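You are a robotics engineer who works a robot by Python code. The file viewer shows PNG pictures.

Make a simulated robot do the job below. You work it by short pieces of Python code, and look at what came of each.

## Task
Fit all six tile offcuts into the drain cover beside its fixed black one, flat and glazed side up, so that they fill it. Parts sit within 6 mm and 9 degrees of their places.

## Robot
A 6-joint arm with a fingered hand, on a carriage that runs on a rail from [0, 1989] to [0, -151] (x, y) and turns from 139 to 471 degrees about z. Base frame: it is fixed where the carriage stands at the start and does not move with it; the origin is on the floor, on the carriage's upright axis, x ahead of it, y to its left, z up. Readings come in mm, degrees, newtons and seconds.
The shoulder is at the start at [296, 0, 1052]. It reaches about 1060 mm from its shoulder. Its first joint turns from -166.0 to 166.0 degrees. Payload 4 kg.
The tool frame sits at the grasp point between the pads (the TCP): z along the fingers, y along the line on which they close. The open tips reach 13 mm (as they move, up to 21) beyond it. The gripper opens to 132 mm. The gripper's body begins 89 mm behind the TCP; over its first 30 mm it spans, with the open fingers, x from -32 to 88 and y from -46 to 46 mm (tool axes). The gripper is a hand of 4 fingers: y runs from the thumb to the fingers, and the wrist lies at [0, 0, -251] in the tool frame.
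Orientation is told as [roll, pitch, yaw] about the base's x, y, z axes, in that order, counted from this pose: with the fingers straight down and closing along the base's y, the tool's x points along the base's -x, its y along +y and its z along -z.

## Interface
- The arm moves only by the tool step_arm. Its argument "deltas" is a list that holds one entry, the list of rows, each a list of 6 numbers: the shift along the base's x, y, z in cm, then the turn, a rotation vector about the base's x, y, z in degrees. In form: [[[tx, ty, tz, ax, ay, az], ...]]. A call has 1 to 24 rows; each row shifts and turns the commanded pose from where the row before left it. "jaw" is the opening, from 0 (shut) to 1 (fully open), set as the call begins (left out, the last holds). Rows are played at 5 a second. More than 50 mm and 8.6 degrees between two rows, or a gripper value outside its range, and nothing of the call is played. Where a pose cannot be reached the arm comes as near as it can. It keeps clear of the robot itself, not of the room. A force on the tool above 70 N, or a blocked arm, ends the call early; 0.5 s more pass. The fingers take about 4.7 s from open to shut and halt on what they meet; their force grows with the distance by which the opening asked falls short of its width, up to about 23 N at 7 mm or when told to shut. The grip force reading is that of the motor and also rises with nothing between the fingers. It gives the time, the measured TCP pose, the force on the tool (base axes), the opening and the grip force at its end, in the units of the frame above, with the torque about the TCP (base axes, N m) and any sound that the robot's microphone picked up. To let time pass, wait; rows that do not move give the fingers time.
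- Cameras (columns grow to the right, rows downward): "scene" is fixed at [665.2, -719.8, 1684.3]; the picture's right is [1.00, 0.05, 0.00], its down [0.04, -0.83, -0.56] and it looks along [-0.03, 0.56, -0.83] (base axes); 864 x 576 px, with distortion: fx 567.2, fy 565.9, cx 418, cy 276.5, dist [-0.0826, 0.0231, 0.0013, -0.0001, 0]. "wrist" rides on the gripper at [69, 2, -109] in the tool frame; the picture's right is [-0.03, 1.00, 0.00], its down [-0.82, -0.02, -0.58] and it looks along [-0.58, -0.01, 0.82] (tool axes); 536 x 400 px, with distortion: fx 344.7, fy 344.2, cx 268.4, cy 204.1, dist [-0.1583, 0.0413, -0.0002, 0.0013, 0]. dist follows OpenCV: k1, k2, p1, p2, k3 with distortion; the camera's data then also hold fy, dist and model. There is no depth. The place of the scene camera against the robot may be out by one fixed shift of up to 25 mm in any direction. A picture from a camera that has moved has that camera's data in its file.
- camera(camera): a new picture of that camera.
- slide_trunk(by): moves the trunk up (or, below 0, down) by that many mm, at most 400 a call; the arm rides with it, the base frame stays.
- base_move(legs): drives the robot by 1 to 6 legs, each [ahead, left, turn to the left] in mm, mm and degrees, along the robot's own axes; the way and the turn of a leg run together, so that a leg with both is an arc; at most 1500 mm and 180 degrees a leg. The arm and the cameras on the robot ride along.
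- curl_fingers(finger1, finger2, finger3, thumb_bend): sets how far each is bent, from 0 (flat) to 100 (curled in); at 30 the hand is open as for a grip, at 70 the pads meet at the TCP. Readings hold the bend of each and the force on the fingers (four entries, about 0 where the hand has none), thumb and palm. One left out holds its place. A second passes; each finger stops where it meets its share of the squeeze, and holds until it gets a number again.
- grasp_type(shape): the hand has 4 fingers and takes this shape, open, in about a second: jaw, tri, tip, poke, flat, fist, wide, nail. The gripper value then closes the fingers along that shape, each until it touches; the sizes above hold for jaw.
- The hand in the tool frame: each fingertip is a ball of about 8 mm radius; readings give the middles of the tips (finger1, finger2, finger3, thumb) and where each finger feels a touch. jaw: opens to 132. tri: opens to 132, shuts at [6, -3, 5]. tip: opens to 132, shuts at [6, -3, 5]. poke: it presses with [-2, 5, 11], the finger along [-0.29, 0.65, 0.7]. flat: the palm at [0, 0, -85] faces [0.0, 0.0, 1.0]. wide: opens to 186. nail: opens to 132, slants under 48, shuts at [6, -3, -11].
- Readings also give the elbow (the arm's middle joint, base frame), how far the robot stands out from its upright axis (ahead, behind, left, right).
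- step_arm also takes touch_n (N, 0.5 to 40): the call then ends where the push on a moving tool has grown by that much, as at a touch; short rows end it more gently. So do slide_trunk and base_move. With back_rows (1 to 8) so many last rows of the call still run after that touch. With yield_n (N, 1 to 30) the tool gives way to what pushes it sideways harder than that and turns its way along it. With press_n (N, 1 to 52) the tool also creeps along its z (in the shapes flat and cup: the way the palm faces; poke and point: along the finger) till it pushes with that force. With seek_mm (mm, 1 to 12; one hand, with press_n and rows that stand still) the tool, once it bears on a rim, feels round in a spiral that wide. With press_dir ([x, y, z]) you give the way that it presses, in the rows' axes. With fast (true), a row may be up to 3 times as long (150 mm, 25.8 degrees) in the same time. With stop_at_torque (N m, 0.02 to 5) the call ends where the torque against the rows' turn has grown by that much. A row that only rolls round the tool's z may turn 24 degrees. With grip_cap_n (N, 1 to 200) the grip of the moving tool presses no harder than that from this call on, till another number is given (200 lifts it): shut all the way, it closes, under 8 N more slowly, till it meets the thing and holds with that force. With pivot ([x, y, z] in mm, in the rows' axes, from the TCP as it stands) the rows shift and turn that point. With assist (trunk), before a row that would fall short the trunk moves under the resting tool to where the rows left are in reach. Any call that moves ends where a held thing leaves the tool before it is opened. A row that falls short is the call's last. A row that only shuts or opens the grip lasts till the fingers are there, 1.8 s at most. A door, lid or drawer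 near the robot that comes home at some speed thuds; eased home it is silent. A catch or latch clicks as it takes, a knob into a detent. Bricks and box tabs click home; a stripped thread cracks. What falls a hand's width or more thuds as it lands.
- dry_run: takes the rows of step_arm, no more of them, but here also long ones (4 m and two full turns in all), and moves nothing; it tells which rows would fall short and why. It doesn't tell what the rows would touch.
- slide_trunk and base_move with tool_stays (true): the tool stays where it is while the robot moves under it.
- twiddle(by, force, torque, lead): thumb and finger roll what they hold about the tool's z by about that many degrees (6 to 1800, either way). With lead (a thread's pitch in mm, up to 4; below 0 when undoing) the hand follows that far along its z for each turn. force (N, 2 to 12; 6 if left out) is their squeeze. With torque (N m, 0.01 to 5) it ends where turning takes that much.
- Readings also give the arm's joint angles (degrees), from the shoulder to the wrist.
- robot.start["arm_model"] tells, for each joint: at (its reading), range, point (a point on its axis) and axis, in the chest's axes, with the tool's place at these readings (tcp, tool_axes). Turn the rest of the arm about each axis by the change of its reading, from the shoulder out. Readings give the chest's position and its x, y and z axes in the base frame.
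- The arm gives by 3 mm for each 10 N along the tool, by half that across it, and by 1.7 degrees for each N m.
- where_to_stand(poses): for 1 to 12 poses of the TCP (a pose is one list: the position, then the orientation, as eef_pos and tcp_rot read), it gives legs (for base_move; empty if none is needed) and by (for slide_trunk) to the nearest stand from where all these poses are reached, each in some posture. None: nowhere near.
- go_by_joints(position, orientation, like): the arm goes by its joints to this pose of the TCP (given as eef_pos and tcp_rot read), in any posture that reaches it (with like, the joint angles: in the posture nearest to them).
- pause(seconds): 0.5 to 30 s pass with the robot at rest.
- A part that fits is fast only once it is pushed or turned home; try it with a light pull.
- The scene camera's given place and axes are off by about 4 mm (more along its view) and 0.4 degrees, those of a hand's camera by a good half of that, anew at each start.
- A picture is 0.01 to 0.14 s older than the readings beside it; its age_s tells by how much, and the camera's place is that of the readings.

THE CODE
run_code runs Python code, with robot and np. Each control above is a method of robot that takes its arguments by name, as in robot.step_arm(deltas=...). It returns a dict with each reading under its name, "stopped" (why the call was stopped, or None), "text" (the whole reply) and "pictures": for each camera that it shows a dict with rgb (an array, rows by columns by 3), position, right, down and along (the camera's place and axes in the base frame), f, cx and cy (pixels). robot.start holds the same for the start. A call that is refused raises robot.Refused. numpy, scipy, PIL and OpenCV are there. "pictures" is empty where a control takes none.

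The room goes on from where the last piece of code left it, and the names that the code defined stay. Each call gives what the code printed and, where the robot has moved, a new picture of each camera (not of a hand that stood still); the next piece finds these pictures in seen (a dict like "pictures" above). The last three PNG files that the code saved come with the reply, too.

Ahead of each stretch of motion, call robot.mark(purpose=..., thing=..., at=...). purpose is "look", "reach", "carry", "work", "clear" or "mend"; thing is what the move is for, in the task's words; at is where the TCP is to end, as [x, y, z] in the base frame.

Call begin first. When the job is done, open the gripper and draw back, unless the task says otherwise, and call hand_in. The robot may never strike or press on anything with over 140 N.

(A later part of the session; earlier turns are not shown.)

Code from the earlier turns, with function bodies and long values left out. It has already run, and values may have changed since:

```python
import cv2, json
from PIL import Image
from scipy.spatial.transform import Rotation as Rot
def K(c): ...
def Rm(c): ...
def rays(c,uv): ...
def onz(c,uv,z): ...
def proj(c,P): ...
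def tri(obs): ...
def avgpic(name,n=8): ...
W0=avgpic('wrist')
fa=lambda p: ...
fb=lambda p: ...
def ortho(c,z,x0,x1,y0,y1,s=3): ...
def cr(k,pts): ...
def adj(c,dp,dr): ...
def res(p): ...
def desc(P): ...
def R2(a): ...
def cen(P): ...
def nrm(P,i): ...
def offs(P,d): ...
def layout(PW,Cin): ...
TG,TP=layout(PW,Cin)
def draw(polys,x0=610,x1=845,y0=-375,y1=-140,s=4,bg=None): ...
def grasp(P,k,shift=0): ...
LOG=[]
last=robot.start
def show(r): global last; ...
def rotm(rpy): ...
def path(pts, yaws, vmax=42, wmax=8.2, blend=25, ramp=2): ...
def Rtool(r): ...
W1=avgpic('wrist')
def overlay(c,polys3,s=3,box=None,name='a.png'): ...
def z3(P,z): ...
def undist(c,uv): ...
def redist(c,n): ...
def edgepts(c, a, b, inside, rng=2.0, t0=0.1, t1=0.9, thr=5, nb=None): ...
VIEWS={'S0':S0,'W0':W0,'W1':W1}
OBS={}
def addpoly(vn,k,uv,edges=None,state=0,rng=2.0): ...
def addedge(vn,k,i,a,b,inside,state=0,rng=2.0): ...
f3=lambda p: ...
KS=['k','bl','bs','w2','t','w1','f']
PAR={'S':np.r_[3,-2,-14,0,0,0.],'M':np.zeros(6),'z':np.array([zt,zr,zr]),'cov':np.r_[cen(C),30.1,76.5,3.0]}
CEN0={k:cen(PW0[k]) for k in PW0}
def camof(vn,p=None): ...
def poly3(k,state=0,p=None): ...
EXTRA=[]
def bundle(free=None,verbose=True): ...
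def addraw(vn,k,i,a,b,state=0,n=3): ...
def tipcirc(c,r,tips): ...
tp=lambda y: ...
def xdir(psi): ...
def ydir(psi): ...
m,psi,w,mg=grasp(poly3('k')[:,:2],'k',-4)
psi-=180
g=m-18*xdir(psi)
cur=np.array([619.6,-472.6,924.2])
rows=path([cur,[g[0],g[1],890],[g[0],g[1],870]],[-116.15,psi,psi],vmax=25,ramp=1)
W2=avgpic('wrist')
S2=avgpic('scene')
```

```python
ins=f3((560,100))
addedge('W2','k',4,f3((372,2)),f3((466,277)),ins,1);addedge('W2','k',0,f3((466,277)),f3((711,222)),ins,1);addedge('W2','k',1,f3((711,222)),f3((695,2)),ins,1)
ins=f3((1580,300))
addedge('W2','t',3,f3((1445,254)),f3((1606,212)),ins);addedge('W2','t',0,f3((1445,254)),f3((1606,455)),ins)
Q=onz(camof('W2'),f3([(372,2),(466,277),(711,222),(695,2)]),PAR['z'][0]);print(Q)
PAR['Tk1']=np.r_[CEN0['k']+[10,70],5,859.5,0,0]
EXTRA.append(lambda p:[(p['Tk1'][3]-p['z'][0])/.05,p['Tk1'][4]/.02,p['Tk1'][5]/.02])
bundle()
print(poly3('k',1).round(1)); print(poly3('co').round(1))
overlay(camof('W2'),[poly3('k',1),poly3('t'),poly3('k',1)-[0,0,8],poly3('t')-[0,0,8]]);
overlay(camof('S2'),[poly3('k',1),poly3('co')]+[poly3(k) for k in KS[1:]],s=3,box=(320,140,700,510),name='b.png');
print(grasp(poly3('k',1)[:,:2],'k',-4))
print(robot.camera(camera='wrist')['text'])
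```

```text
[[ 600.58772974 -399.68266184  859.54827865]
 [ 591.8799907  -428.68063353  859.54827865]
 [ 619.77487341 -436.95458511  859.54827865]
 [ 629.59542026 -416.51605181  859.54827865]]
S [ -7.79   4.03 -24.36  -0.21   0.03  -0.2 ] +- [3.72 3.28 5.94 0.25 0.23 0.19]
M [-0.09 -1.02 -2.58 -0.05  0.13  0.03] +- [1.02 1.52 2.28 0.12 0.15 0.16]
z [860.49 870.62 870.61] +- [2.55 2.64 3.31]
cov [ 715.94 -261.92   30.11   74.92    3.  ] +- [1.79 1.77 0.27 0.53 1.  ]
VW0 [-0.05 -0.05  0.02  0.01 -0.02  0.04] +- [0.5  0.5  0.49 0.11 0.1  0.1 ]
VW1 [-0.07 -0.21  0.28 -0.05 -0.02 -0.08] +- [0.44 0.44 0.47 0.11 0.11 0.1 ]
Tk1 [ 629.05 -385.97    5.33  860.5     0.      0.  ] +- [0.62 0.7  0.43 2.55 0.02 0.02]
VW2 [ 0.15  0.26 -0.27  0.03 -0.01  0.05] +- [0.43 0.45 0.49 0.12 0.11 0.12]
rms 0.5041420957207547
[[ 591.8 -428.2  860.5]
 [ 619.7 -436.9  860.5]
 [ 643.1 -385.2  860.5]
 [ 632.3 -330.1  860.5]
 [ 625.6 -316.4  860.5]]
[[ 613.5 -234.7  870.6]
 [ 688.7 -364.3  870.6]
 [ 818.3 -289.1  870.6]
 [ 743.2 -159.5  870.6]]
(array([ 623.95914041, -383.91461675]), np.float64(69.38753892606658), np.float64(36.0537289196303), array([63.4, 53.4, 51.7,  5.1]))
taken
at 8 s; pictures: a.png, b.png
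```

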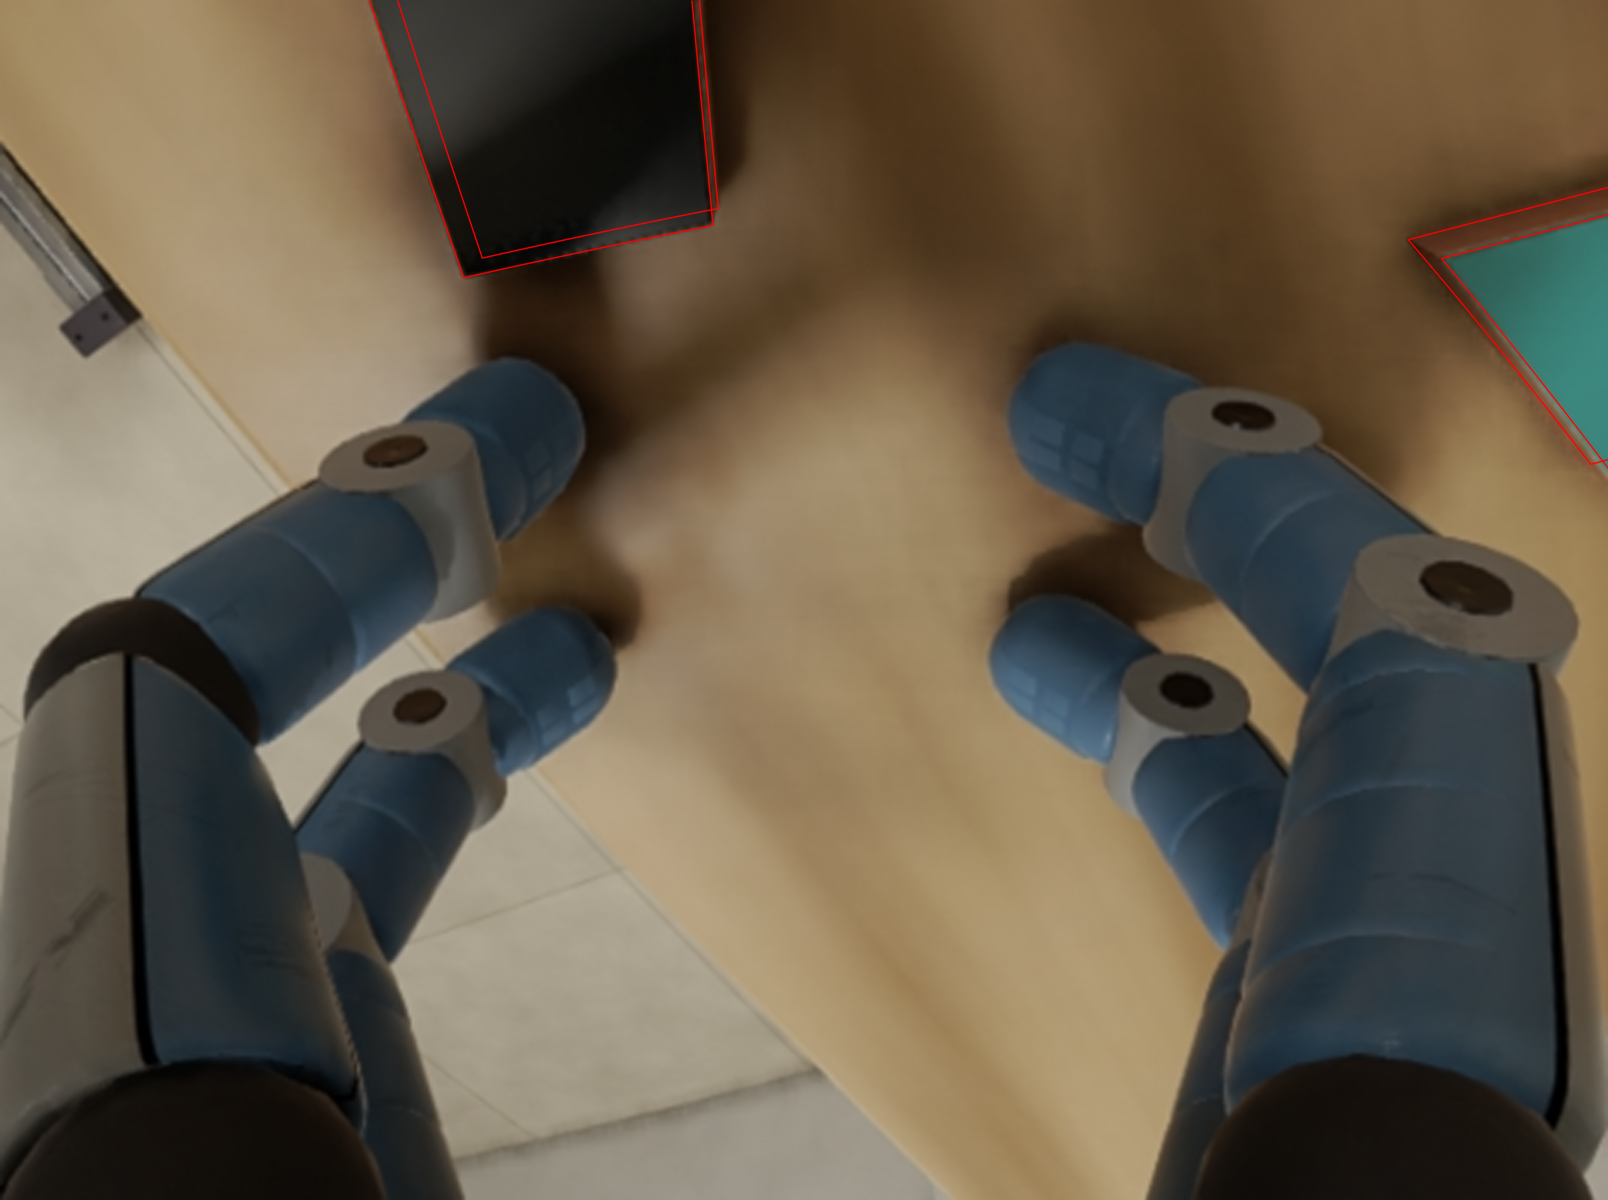

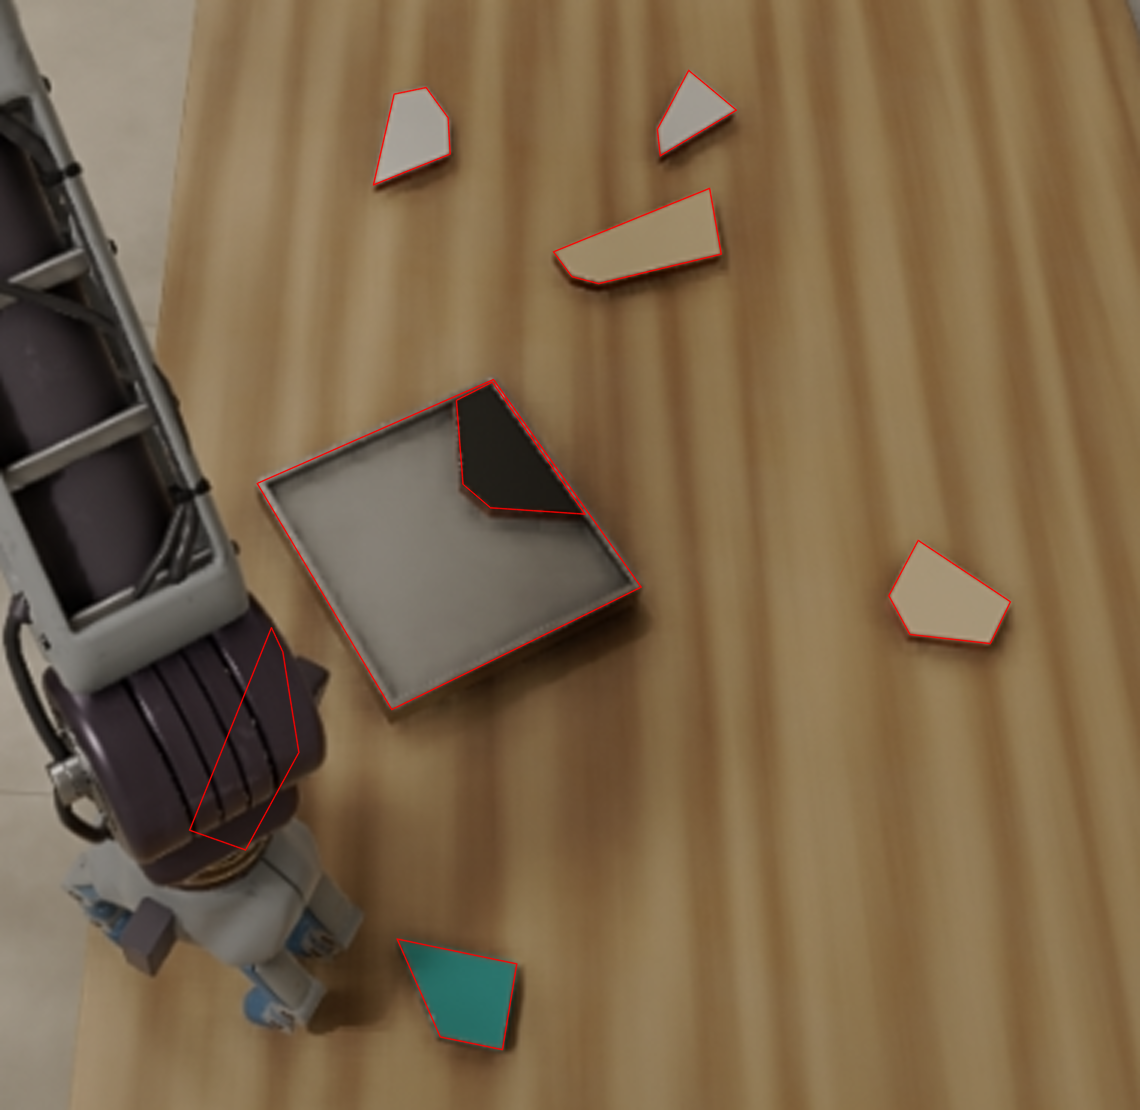

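```python
m,psi,w,mg=grasp(poly3('k',1)[:,:2],'k',-4); psi-=180
g=m-18*xdir(psi); print(g,psi)
robot.mark(purpose='reach',thing='black tile offcut',at=[float(g[0]),float(g[1]),864.])
cur=np.array(last['eef_pos']); y0=last['tcp_rot'][2]
rows=path([cur,cur+[0,2,26],[g[0],g[1],891],[g[0],g[1],868]],[y0,y0,psi,psi],vmax=25,ramp=1,blend=15)
show(robot.step_arm(deltas=[rows]))
```

```text
[ 617.62232644 -400.76231061] -110.61246107393342
{'stopped': None, 'clock': 9.8, 'eef_pos': [620.8, -402.6, 867.4], 'tcp_rot': [0.0, -0.1, -110.7], 'wrist_force': [0.7, -0.3, 0.0], 'width': 51.6, 'finger_force': 0.0, 'finger forces': [0.0, 0.1, 0.0, 0.1, 0.1, 0.1], 'fingertips': [[18.0, 33.6, 5.2], [-18.1, 33.6, 5.1], [-18.3, -33.8, 4.9], [18.6, -34.3, 4.9]], 'joint angles': [51.0, 31.4, 0.0, 111.0, 0.0, 37.5, -30.4]}
at 10 s; pictures: scene, wrist
```

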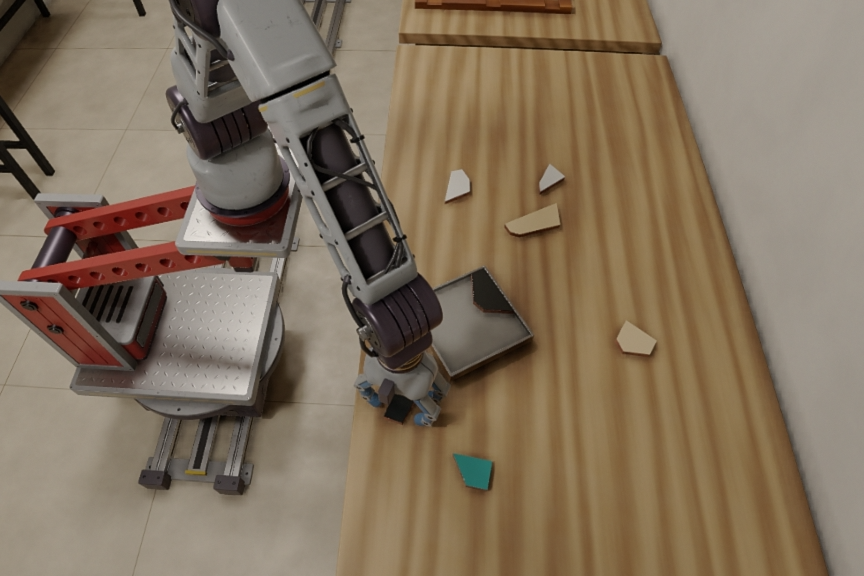

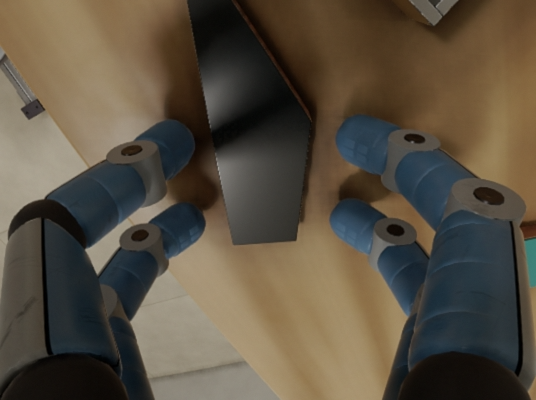

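```python
def fingermask(c,r):
    # conservative mask of the fingers, from the fingertip readings
    R=Rtool(r); M=np.zeros(c['rgb'].shape[:2],np.uint8)
    for t in r['fingertips']:
        t=np.array(t,float); sg=np.sign(t[1]); x=18*np.sign(t[0])
        ch=[(t,10.),(np.array([x,t[1]+sg*13,t[2]-13]),12.5),(np.array([x,t[1]+sg*22,-40]),14.),(np.array([x,sg*38,-80]),15.)]
        for (a,ra),(b,rb) in zip(ch[:-1],ch[1:]):
            for s in np.linspace(0,1,8):
                P=np.array(r['eef_pos'])+R@(a+(b-a)*s); d=(P-c['position'])@c['along']; uv=proj(c,P)[0]
                if abs(uv).max()<2000: cv2.circle(M,(int(uv[0]),int(uv[1])),int((ra+(rb-ra)*s)*c['f']/d),1,-1)
    return M>0
def newview(n=6):
    vn='W%d'%sum(v[0]=='W' for v in VIEWS); c=avgpic('wrist',n); c['r']=LOG[-1]; VIEWS[vn]=c; PAR['V'+vn]=np.zeros(6)
    c['mask']=fingermask(camof(vn),c['r']); R=Rtool(c['r']); print(vn,'cam in tool',(R.T@(c['position']-c['r']['eef_pos'])).round(1),c['position']); return vn
def auto(vn,k,state=0,edges=None,rng=2.5,t0=.08,t1=.92):
    c=camof(vn); P=poly3(k,state); q=(P-c['position'])@Rm(c).T
    for i in (range(len(P)) if edges is None else edges):
        a,b=q[i],q[(i+1)%len(P)]; ts=np.linspace(t0,t1,200); D=a+(b-a)*ts[:,None]; n=D[:,:2]/D[:,2:]; uv=redist(c,n); H,Wd=c['rgb'].shape[:2]
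        ok=(D[:,2]>20)&(uv[:,0]>5)&(uv[:,0]<Wd-6)&(uv[:,1]>5)&(uv[:,1]<H-6)
        if ok.sum()<20: continue
        n=n[ok]; mid=P[i]+(P[(i+1)%len(P)]-P[i])*ts[ok].mean()-np.r_[nrm(P[:,:2],i),0]*(10 if k!='ci' else -10)
        e=edgepts(c,None,None,proj(c,mid)[0],rng,0,1,nb=(n[0],n[-1]))
        if e and e[1]>=5: OBS[(vn,k,state,i)]=e
        else: OBS.pop((vn,k,state,i),None)
def showobs(vn,polys,name='a.png',s=3,box=None):
    c=camof(vn); im=overlay(c,polys,s,box,name); x0,y0=(box or(0,0))[:2]
    for key,(U,n,sd) in OBS.items():
        if key[0]==vn:
            for q in (redist(c,np.linspace(U[0],U[1],5))-[x0,y0]+.5)*s-.5: cv2.circle(im,(int(round(q[0])),int(round(q[1]))),2,(0,255,0),-1)
    Image.fromarray(im).save(name)
vn=newview()
auto(vn,'k',1,rng=6)
showobs(vn,[poly3('k',1),poly3('co'),poly3('ci'),poly3('t')])
print(robot.dry_run(deltas=[[[0,0,0,0,0,0]]])['text'])
```

```text
W3 cam in tool [  69.7    1.5 -109.3] [ 646.9 -337.7  976.6]
every row is in reach
fingertips at the last pose, as now bent (base frame): [[656.0, -397.0, 862.0], [644.0, -431.0, 862.0], [580.0, -407.0, 862.0], [593.0, -373.0, 862.0]]
at 10 s; pictures: scene, wrist, a.png
```

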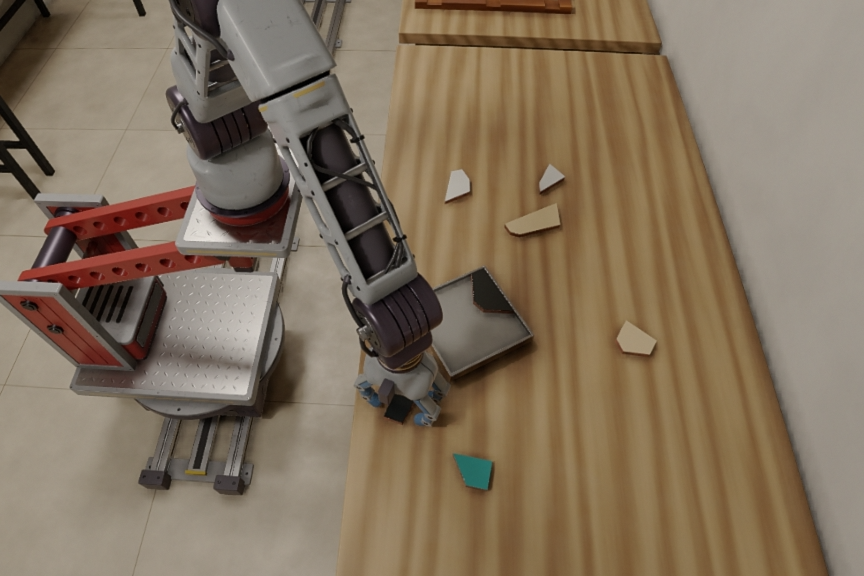

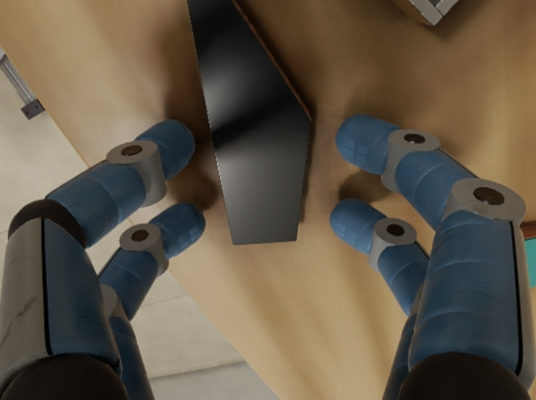

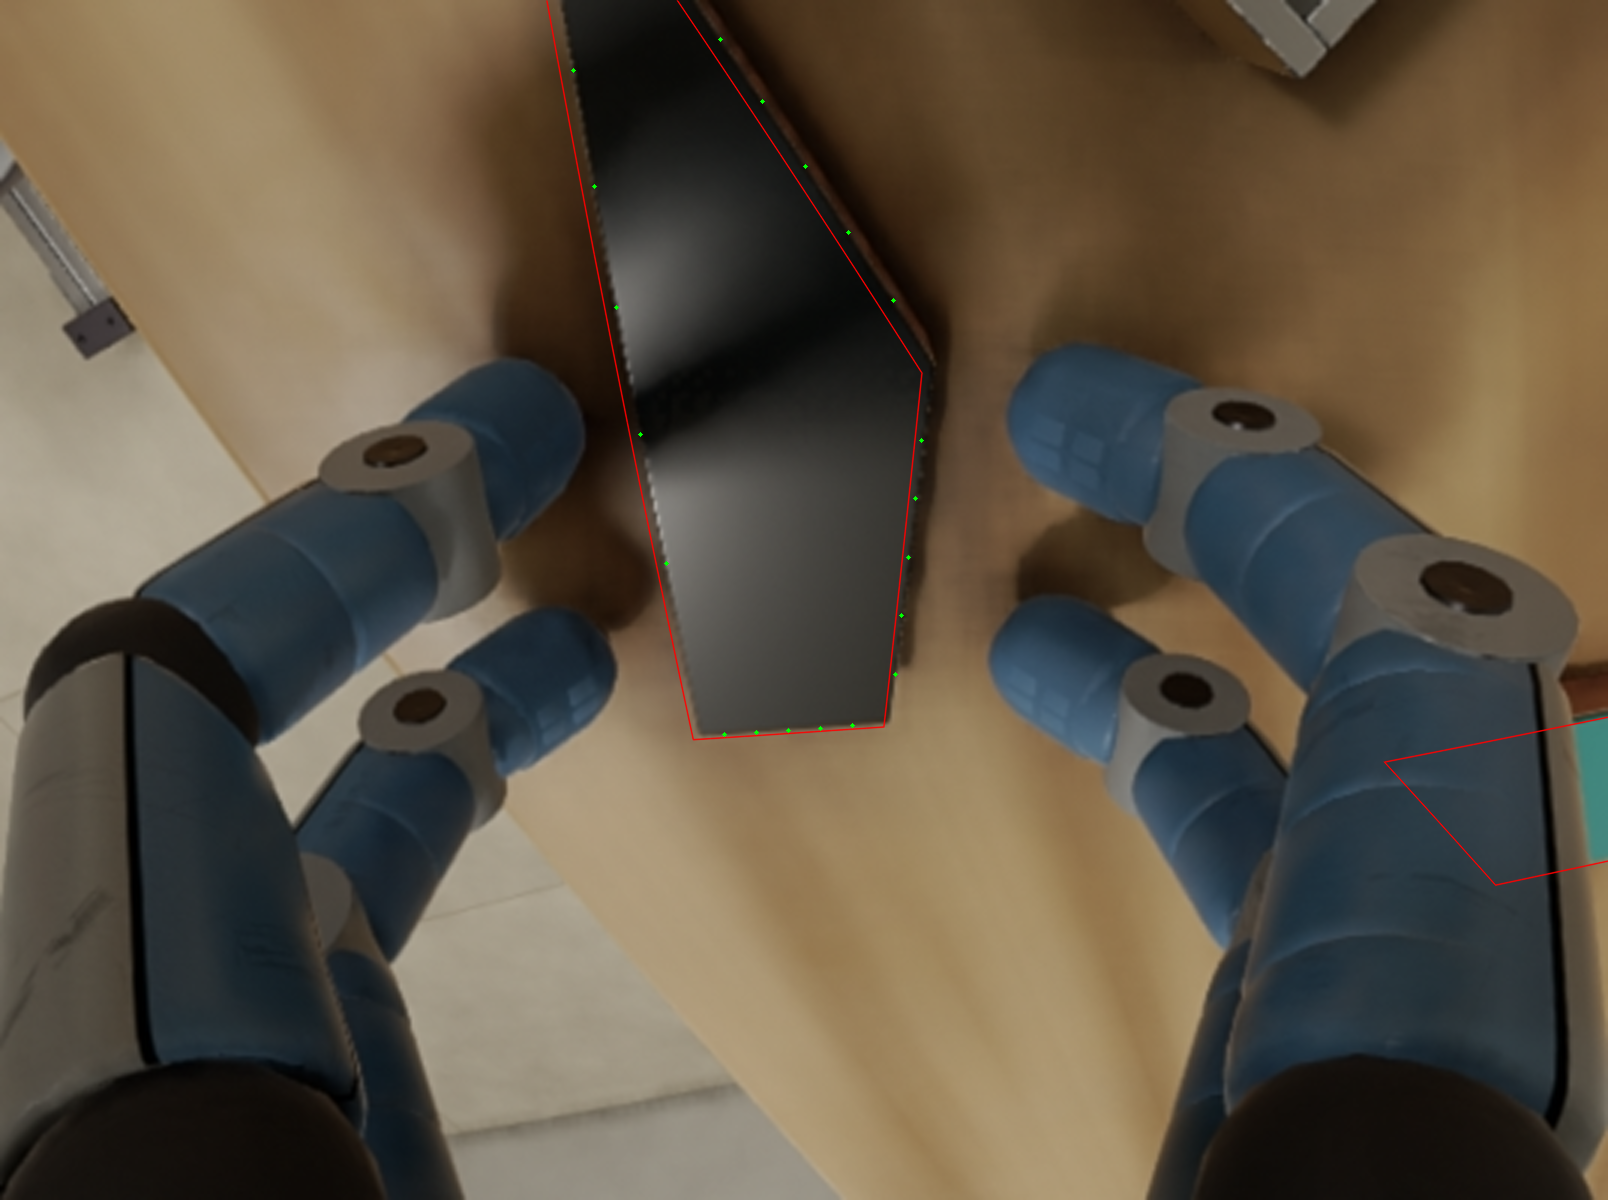

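```python
ins=f3((1302,40))
addedge('W3','co',0,f3((1228,2)),f3((1301,79)),ins);addedge('W3','co',1,f3((1301,79)),f3((1376,2)),ins)
auto('W3','t',0,[3],rng=3,t0=.7)
bundle(verbose=False); auto('W3','k',1,rng=2); bundle()
def cmdpos():
    t=robot.dry_run(deltas=[[[0,0,0,0,0,0]]])['text']; P=np.array(json.loads(t[t.index('[['):t.index(']]')+2]))
    return (P-np.array(last['fingertips'])@Rtool(last).T).mean(0)
print(cmdpos())
for vn in VIEWS:
    if vn[0]=='W':
        W=VIEWS[vn];R=Rtool(W['r']); print((R.T@(W['position']-W['r']['eef_pos'])).round(1),(Rm(W)@R).round(4).ravel())
m,psi,w,mg=grasp(poly3('k',1)[:,:2],'k',-4); psi-=180
g=m-18*xdir(psi); print(g,psi,w,mg)
```

```text
rms 0.5334622849297781
S [ -7.82   4.37 -23.49  -0.26   0.03  -0.22] +- [3.56 3.31 5.15 0.25 0.23 0.19]
M [-0.15 -1.06 -2.64 -0.08  0.13  0.09] +- [0.95 1.49 2.21 0.12 0.14 0.15]
z [860.44 870.88 870.87] +- [2.48 2.57 3.25]
cov [ 715.95 -262.23   30.12   75.02    3.  ] +- [1.43 1.47 0.26 0.44 1.  ]
VW0 [-0.04 -0.04  0.01  0.   -0.    0.07] +- [0.5  0.5  0.48 0.11 0.1  0.1 ]
VW1 [ 0.01 -0.17  0.33 -0.05 -0.01 -0.06] +- [0.41 0.42 0.43 0.11 0.1  0.1 ]
Tk1 [ 629.8  -385.89    5.02  860.44   -0.      0.  ] +- [0.42 0.5  0.23 2.48 0.02 0.02]
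VW2 [ 0.39  0.19 -0.73  0.01 -0.06 -0.  ] +- [0.4  0.4  0.51 0.11 0.12 0.11]
VW3 [-0.33  0.02  0.31 -0.01  0.04 -0.  ] +- [0.41 0.41 0.42 0.11 0.11 0.11]
rms 0.5493490592150007
[ 618.44590126 -402.11809987  867.02507961]
[  69.6    2.  -110.2] [-0.0264  0.9997  0.0008 -0.8158 -0.0211 -0.5779 -0.5777 -0.0159  0.8161]
[  67.5    2.5 -108.3] [-0.0209  0.9998 -0.0001 -0.8173 -0.0172 -0.576  -0.5759 -0.0119  0.8174]
[  68.3    2.6 -108.6] [-0.0281  0.9996  0.0004 -0.8165 -0.0228 -0.577  -0.5767 -0.0165  0.8168]
[  69.7    1.5 -109.3] [-0.0264  0.9996 -0.0026 -0.8172 -0.0231 -0.5759 -0.5757 -0.0131  0.8175]
[ 618.27898873 -400.62668036] -110.99667479841199 35.975592156624266 [63.4 53.7 51.8  5.8]
at 10 s; pictures: scene, wrist
```

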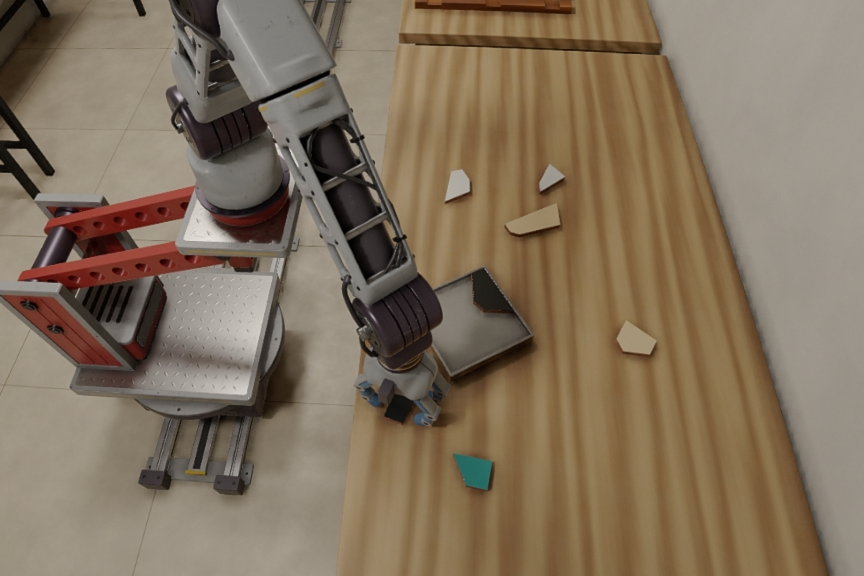

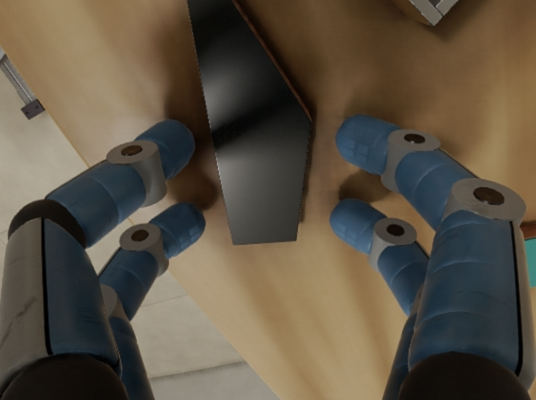

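```python
Z=[0,0,0,0,0,0]
show(robot.step_arm(deltas=[[[-.08,.12,-.1,0,0,0],Z,Z,Z]],press_n=3))
show(robot.step_arm(deltas=[[Z]*6],jaw=0,grip_cap_n=10,press_n=3))
print(last['text'])
```

```text
{'stopped': None, 'clock': 11.0, 'eef_pos': [619.9, -400.5, 864.5], 'tcp_rot': [0.1, 0.0, -110.7], 'wrist_force': [-0.5, -0.5, 2.1], 'width': 51.6, 'finger_force': 0.0, 'finger forces': [1.4, 0.0, 1.1, 0.0, 0.0, 0.0], 'fingertips': [[17.9, 33.5, 4.6], [-18.1, 33.6, 5.1], [-18.3, -33.8, 4.9], [18.6, -34.3, 4.9]], 'joint angles': [51.1, 31.6, 0.0, 111.4, 0.2, 36.9, -30.5]}
{'stopped': None, 'clock': 13.6, 'eef_pos': [620.3, -401.4, 864.3], 'tcp_rot': [0.0, 0.0, -110.7], 'wrist_force': [-0.3, 0.4, 2.8], 'width': 30.5, 'finger_force': 10.2, 'finger forces': [8.2, 9.9, 7.8, 0.0, 11.0, 0.0], 'fingertips': [[18.6, 24.7, 4.1], [-17.5, 22.3, 5.0], [-17.9, -21.4, 4.0], [17.9, -22.2, 4.8]], 'joint angles': [51.1, 31.7, 0.0, 111.3, 0.1, 36.9, -30.5]}
clock: 13.6
eef_pos: [620.3, -401.4, 864.3]
tcp_rot: [0.0, 0.0, -110.7]
wrist_force: [-0.3, 0.4, 2.8]
mean force: [-0.23, -0.12, 2.29]
moment: [0.06, 0.04, 0.01]
width: 30.5
finger_force: 10.2
shape: tip
bend: [60.0, 62.0, 63.0, 61.0]
finger forces: [8.2, 9.9, 7.8, 0.0, 11.0, 0.0]
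fingertips: [[18.6, 24.7, 4.1], [-17.5, 22.3, 5.0], [-17.9, -21.4, 4.0], [17.9, -22.2, 4.8]]
touch: [[18.5, 19.7, 3.5], [-17.6, 16.7, 6.3], [-18.2, -15.7, 3.4], [19.0, -18.4, 6.5]]
joint angles: [51.1, 31.7, 0.0, 111.3, 0.1, 36.9, -30.5]
elbow: [459.4, -199.4, 1392.9]
joints allow a turn about the tool's z of: [200.0, -140.0]
trunk travel left (down, up): [-367.0, 261.0]
robot x, y, heading: [0.3, -3.1, 0.1]
stands out: [689.0, 300.0, 2219.0, 465.0]
chest position: [295.3, 1.0, 1051.6]
chest axes: [[1.0, 0.0, 0.0001], [0.0, 1.0, 0.0], [-0.0001, 0.0, 1.0]]
at 14 s; pictures: scene, wrist
```

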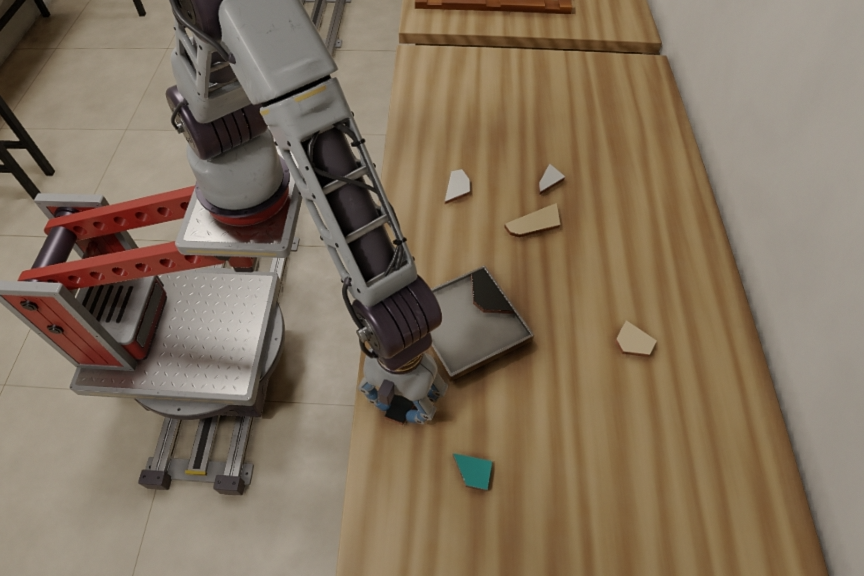

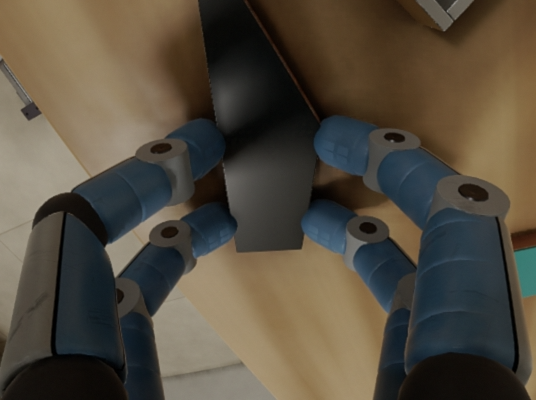

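```python
vn=newview()
EXTRA.append(lambda p:[(p['z'][0]-860.2)/.7])
PAR['Tk2']=PAR['Tk1'].copy()+np.r_[2*ydir(-110.7),0,0,0,0]
EXTRA.append(lambda p:[(p['Tk2'][3]-p['z'][0])/.3,p['Tk2'][4]/.3,p['Tk2'][5]/.3])
auto(vn,'k',2,rng=6); auto(vn,'co',0,[0],rng=3,t0=.8,t1=.99); auto(vn,'co',0,[1],rng=3,t0=.01,t1=.2)
bundle(['Tk2','V'+vn]); auto(vn,'k',2,rng=2); bundle(verbose=False); print(PAR['z'],PAR['Tk2'])
def relayout():
    global TG,TP
    TG,TP=layout({k:poly3(k)[:,:2] for k in KS},poly3('ci')[:,:2])
relayout(); print(TP)
def pose2(k,st):
    P=poly3(k,st)[:,:2]; return cen(P),PAR['T%s%d'%(k,st)][2]
def goal(k,st,c1,a1):
    c0,a0=pose2(k,st); da=a1-a0; p=np.array(last['eef_pos'][:2])
    return c1+R2(da)@(p-c0),da
U_=np.array([np.cos(np.radians(30.1)),np.sin(np.radians(30.1))]); V_=np.array([-U_[1],U_[0]])
g,da=goal('k',2,TP['k'][:2]+1.2*U_+1.2*V_,TP['k'][2]); print(g,da)
robot.mark(purpose='carry',thing='black tile offcut',at=[float(g[0]),float(g[1]),884.])
cur=np.array(last['eef_pos']); y0=last['tcp_rot'][2]
rows=[[0,0,.6,0,0,0]]+path([cur+[0,0,6],[cur[0],cur[1],912],[g[0],g[1],915]],[y0,y0,y0+da],vmax=30,ramp=1,blend=20)
show(robot.step_arm(deltas=[rows]))
```

```text
W4 cam in tool [  69.7    0.7 -108.3] [ 645.6 -336.5  972.6]
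Tk2 [ 631.53 -386.49    3.94  860.49   -0.17    0.12] +- [0.19 0.27 0.17 0.27 0.29 0.29]
VW4 [-0.06 -0.26 -0.1   0.01 -0.02 -0.03] +- [0.26 0.23 0.33 0.11 0.11 0.12]
rms 0.5451448774729808
rms 0.5440816965765267
[860.21735191 870.60311801 870.59524263] [ 631.52987654 -386.45632387    3.9197616   860.26251627   -0.13175628    0.10601325]
gaps [2.98 0.69] rms 0.65
{'bl': array([ 677.2514699 , -223.94108881,    0.84484915]), 'k': array([ 678.58139228, -309.60869941,   52.23628771]), 'bs': array([ 726.72893737, -307.57008855,  151.4269232 ]), 'w2': array([ 784.26196171, -287.29779909,   -8.55792886]), 't': array([ 755.18227684, -267.26277403, -114.06533614]), 'w1': array([ 698.25185127, -259.93437422,  -61.14859643])}
[ 688.61827285 -319.68142246] 48.31652610754603
{'stopped': None, 'clock': 15.9, 'eef_pos': [687.0, -317.8, 913.3], 'tcp_rot': [0.1, 0.3, -62.0], 'wrist_force': [-0.4, -0.1, -1.7], 'width': 30.5, 'finger_force': 10.3, 'finger forces': [8.2, 9.0, 8.0, 0.0, 9.0, 0.0], 'fingertips': [[18.6, 24.7, 4.1], [-17.5, 22.3, 5.0], [-17.9, -21.4, 4.0], [17.9, -22.2, 4.8]], 'joint angles': [39.2, 26.1, 0.0, 111.5, 0.2, 42.6, -67.2]}
at 16 s; pictures: scene, wrist
```

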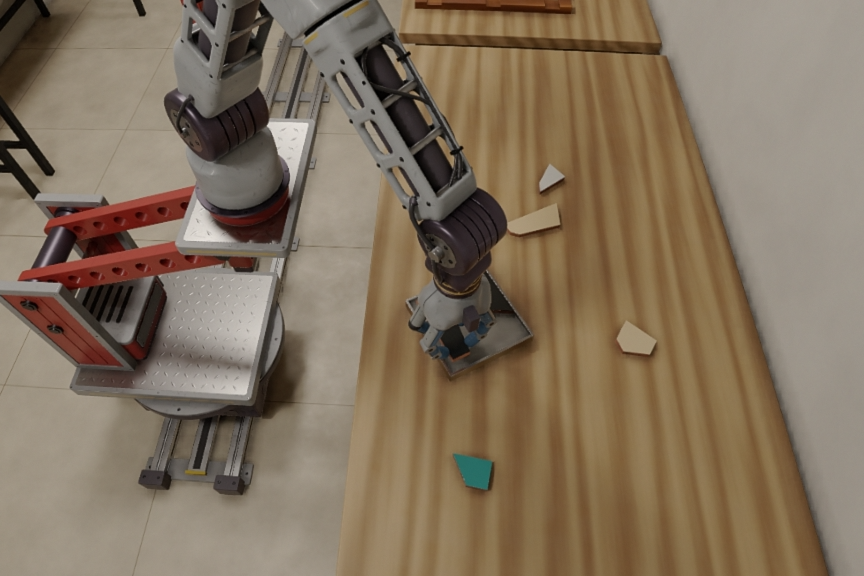

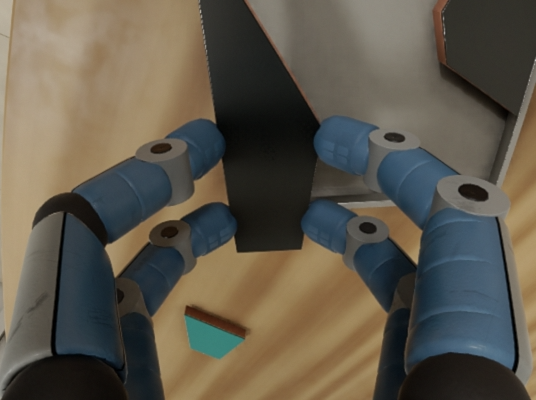

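```python
def carry_state(k,s0,v0,s1,v1,sz=.4,st=.4):
    def pred(p):
        a,b=camof(v0,p),camof(v1,p); Rr=Rm(b).T@Rm(a); T=p['T%s%d'%(k,s0)]
        pos=Rr@(np.array([T[0],T[1],T[3]])-a['position'])+b['position']
        n=Rr@Rot.from_rotvec(np.radians([T[4],T[5],0])).apply([0,0,1])
        return np.array([pos[0],pos[1],T[2]+np.degrees(np.arctan2(Rr[1,0],Rr[0,0])),pos[2],-np.degrees(n[1]),np.degrees(n[0])])
    nm='T%s%d'%(k,s1); PAR[nm]=pred(PAR)
    EXTRA.append(lambda p:(p[nm]-pred(p))/[2,2,2,sz,st,st]))
vn=newview(); carry_state('k',2,'W4',3,vn)
auto(vn,'k',3); auto(vn,'t',0); auto(vn,'f',0,[0,1,2,3],rng=3)
showobs(vn,[poly3('k',3),poly3('co'),poly3('ci'),poly3('t'),poly3('f')])
im=VIEWS[vn]['rgbf']; Image.fromarray((255*(im/255)**.7).astype(np.uint8)).crop((290,0,536,230)).resize((246*6,230*6),Image.BICUBIC).save('b.png')
```

```text
Traceback (most recent call last):
  File "code19", line 9
    EXTRA.append(lambda p:(p[nm]-pred(p))/[2,2,2,sz,st,st]))
                                                           ^
SyntaxError: unmatched ')'
at 16 s; pictures: none, as the robot has not moved
```

```python
def carry_state(k,s0,v0,s1,v1,sz=.4,st=.4):
    def pred(p):
        a,b=camof(v0,p),camof(v1,p); Rr=Rm(b).T@Rm(a); T=p['T%s%d'%(k,s0)]
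        pos=Rr@(np.array([T[0],T[1],T[3]])-a['position'])+b['position']
        n=Rr@Rot.from_rotvec(np.radians([T[4],T[5],0])).apply([0,0,1])
        return np.array([pos[0],pos[1],T[2]+np.degrees(np.arctan2(Rr[1,0],Rr[0,0])),pos[2],-np.degrees(n[1]),np.degrees(n[0])])
    nm='T%s%d'%(k,s1); PAR[nm]=pred(PAR)
    EXTRA.append(lambda p:(p[nm]-pred(p))/[2,2,2,sz,st,st])
vn=newview(); carry_state('k',2,'W4',3,vn)
auto(vn,'k',3); auto(vn,'t',0); auto(vn,'f',0,[0,1,2,3],rng=3)
showobs(vn,[poly3('k',3),poly3('co'),poly3('ci'),poly3('t'),poly3('f')])
im=VIEWS[vn]['rgbf']; Image.fromarray((255*(im/255)**.7).astype(np.uint8)).crop((290,0,536,230)).resize((246*6,230*6),Image.BICUBIC).save('b.png')
```

```text
W5 cam in tool [  69.     2.3 -107.4] [ 656.7 -256.4 1021.1]
at 16 s; pictures: a.png, b.png
```

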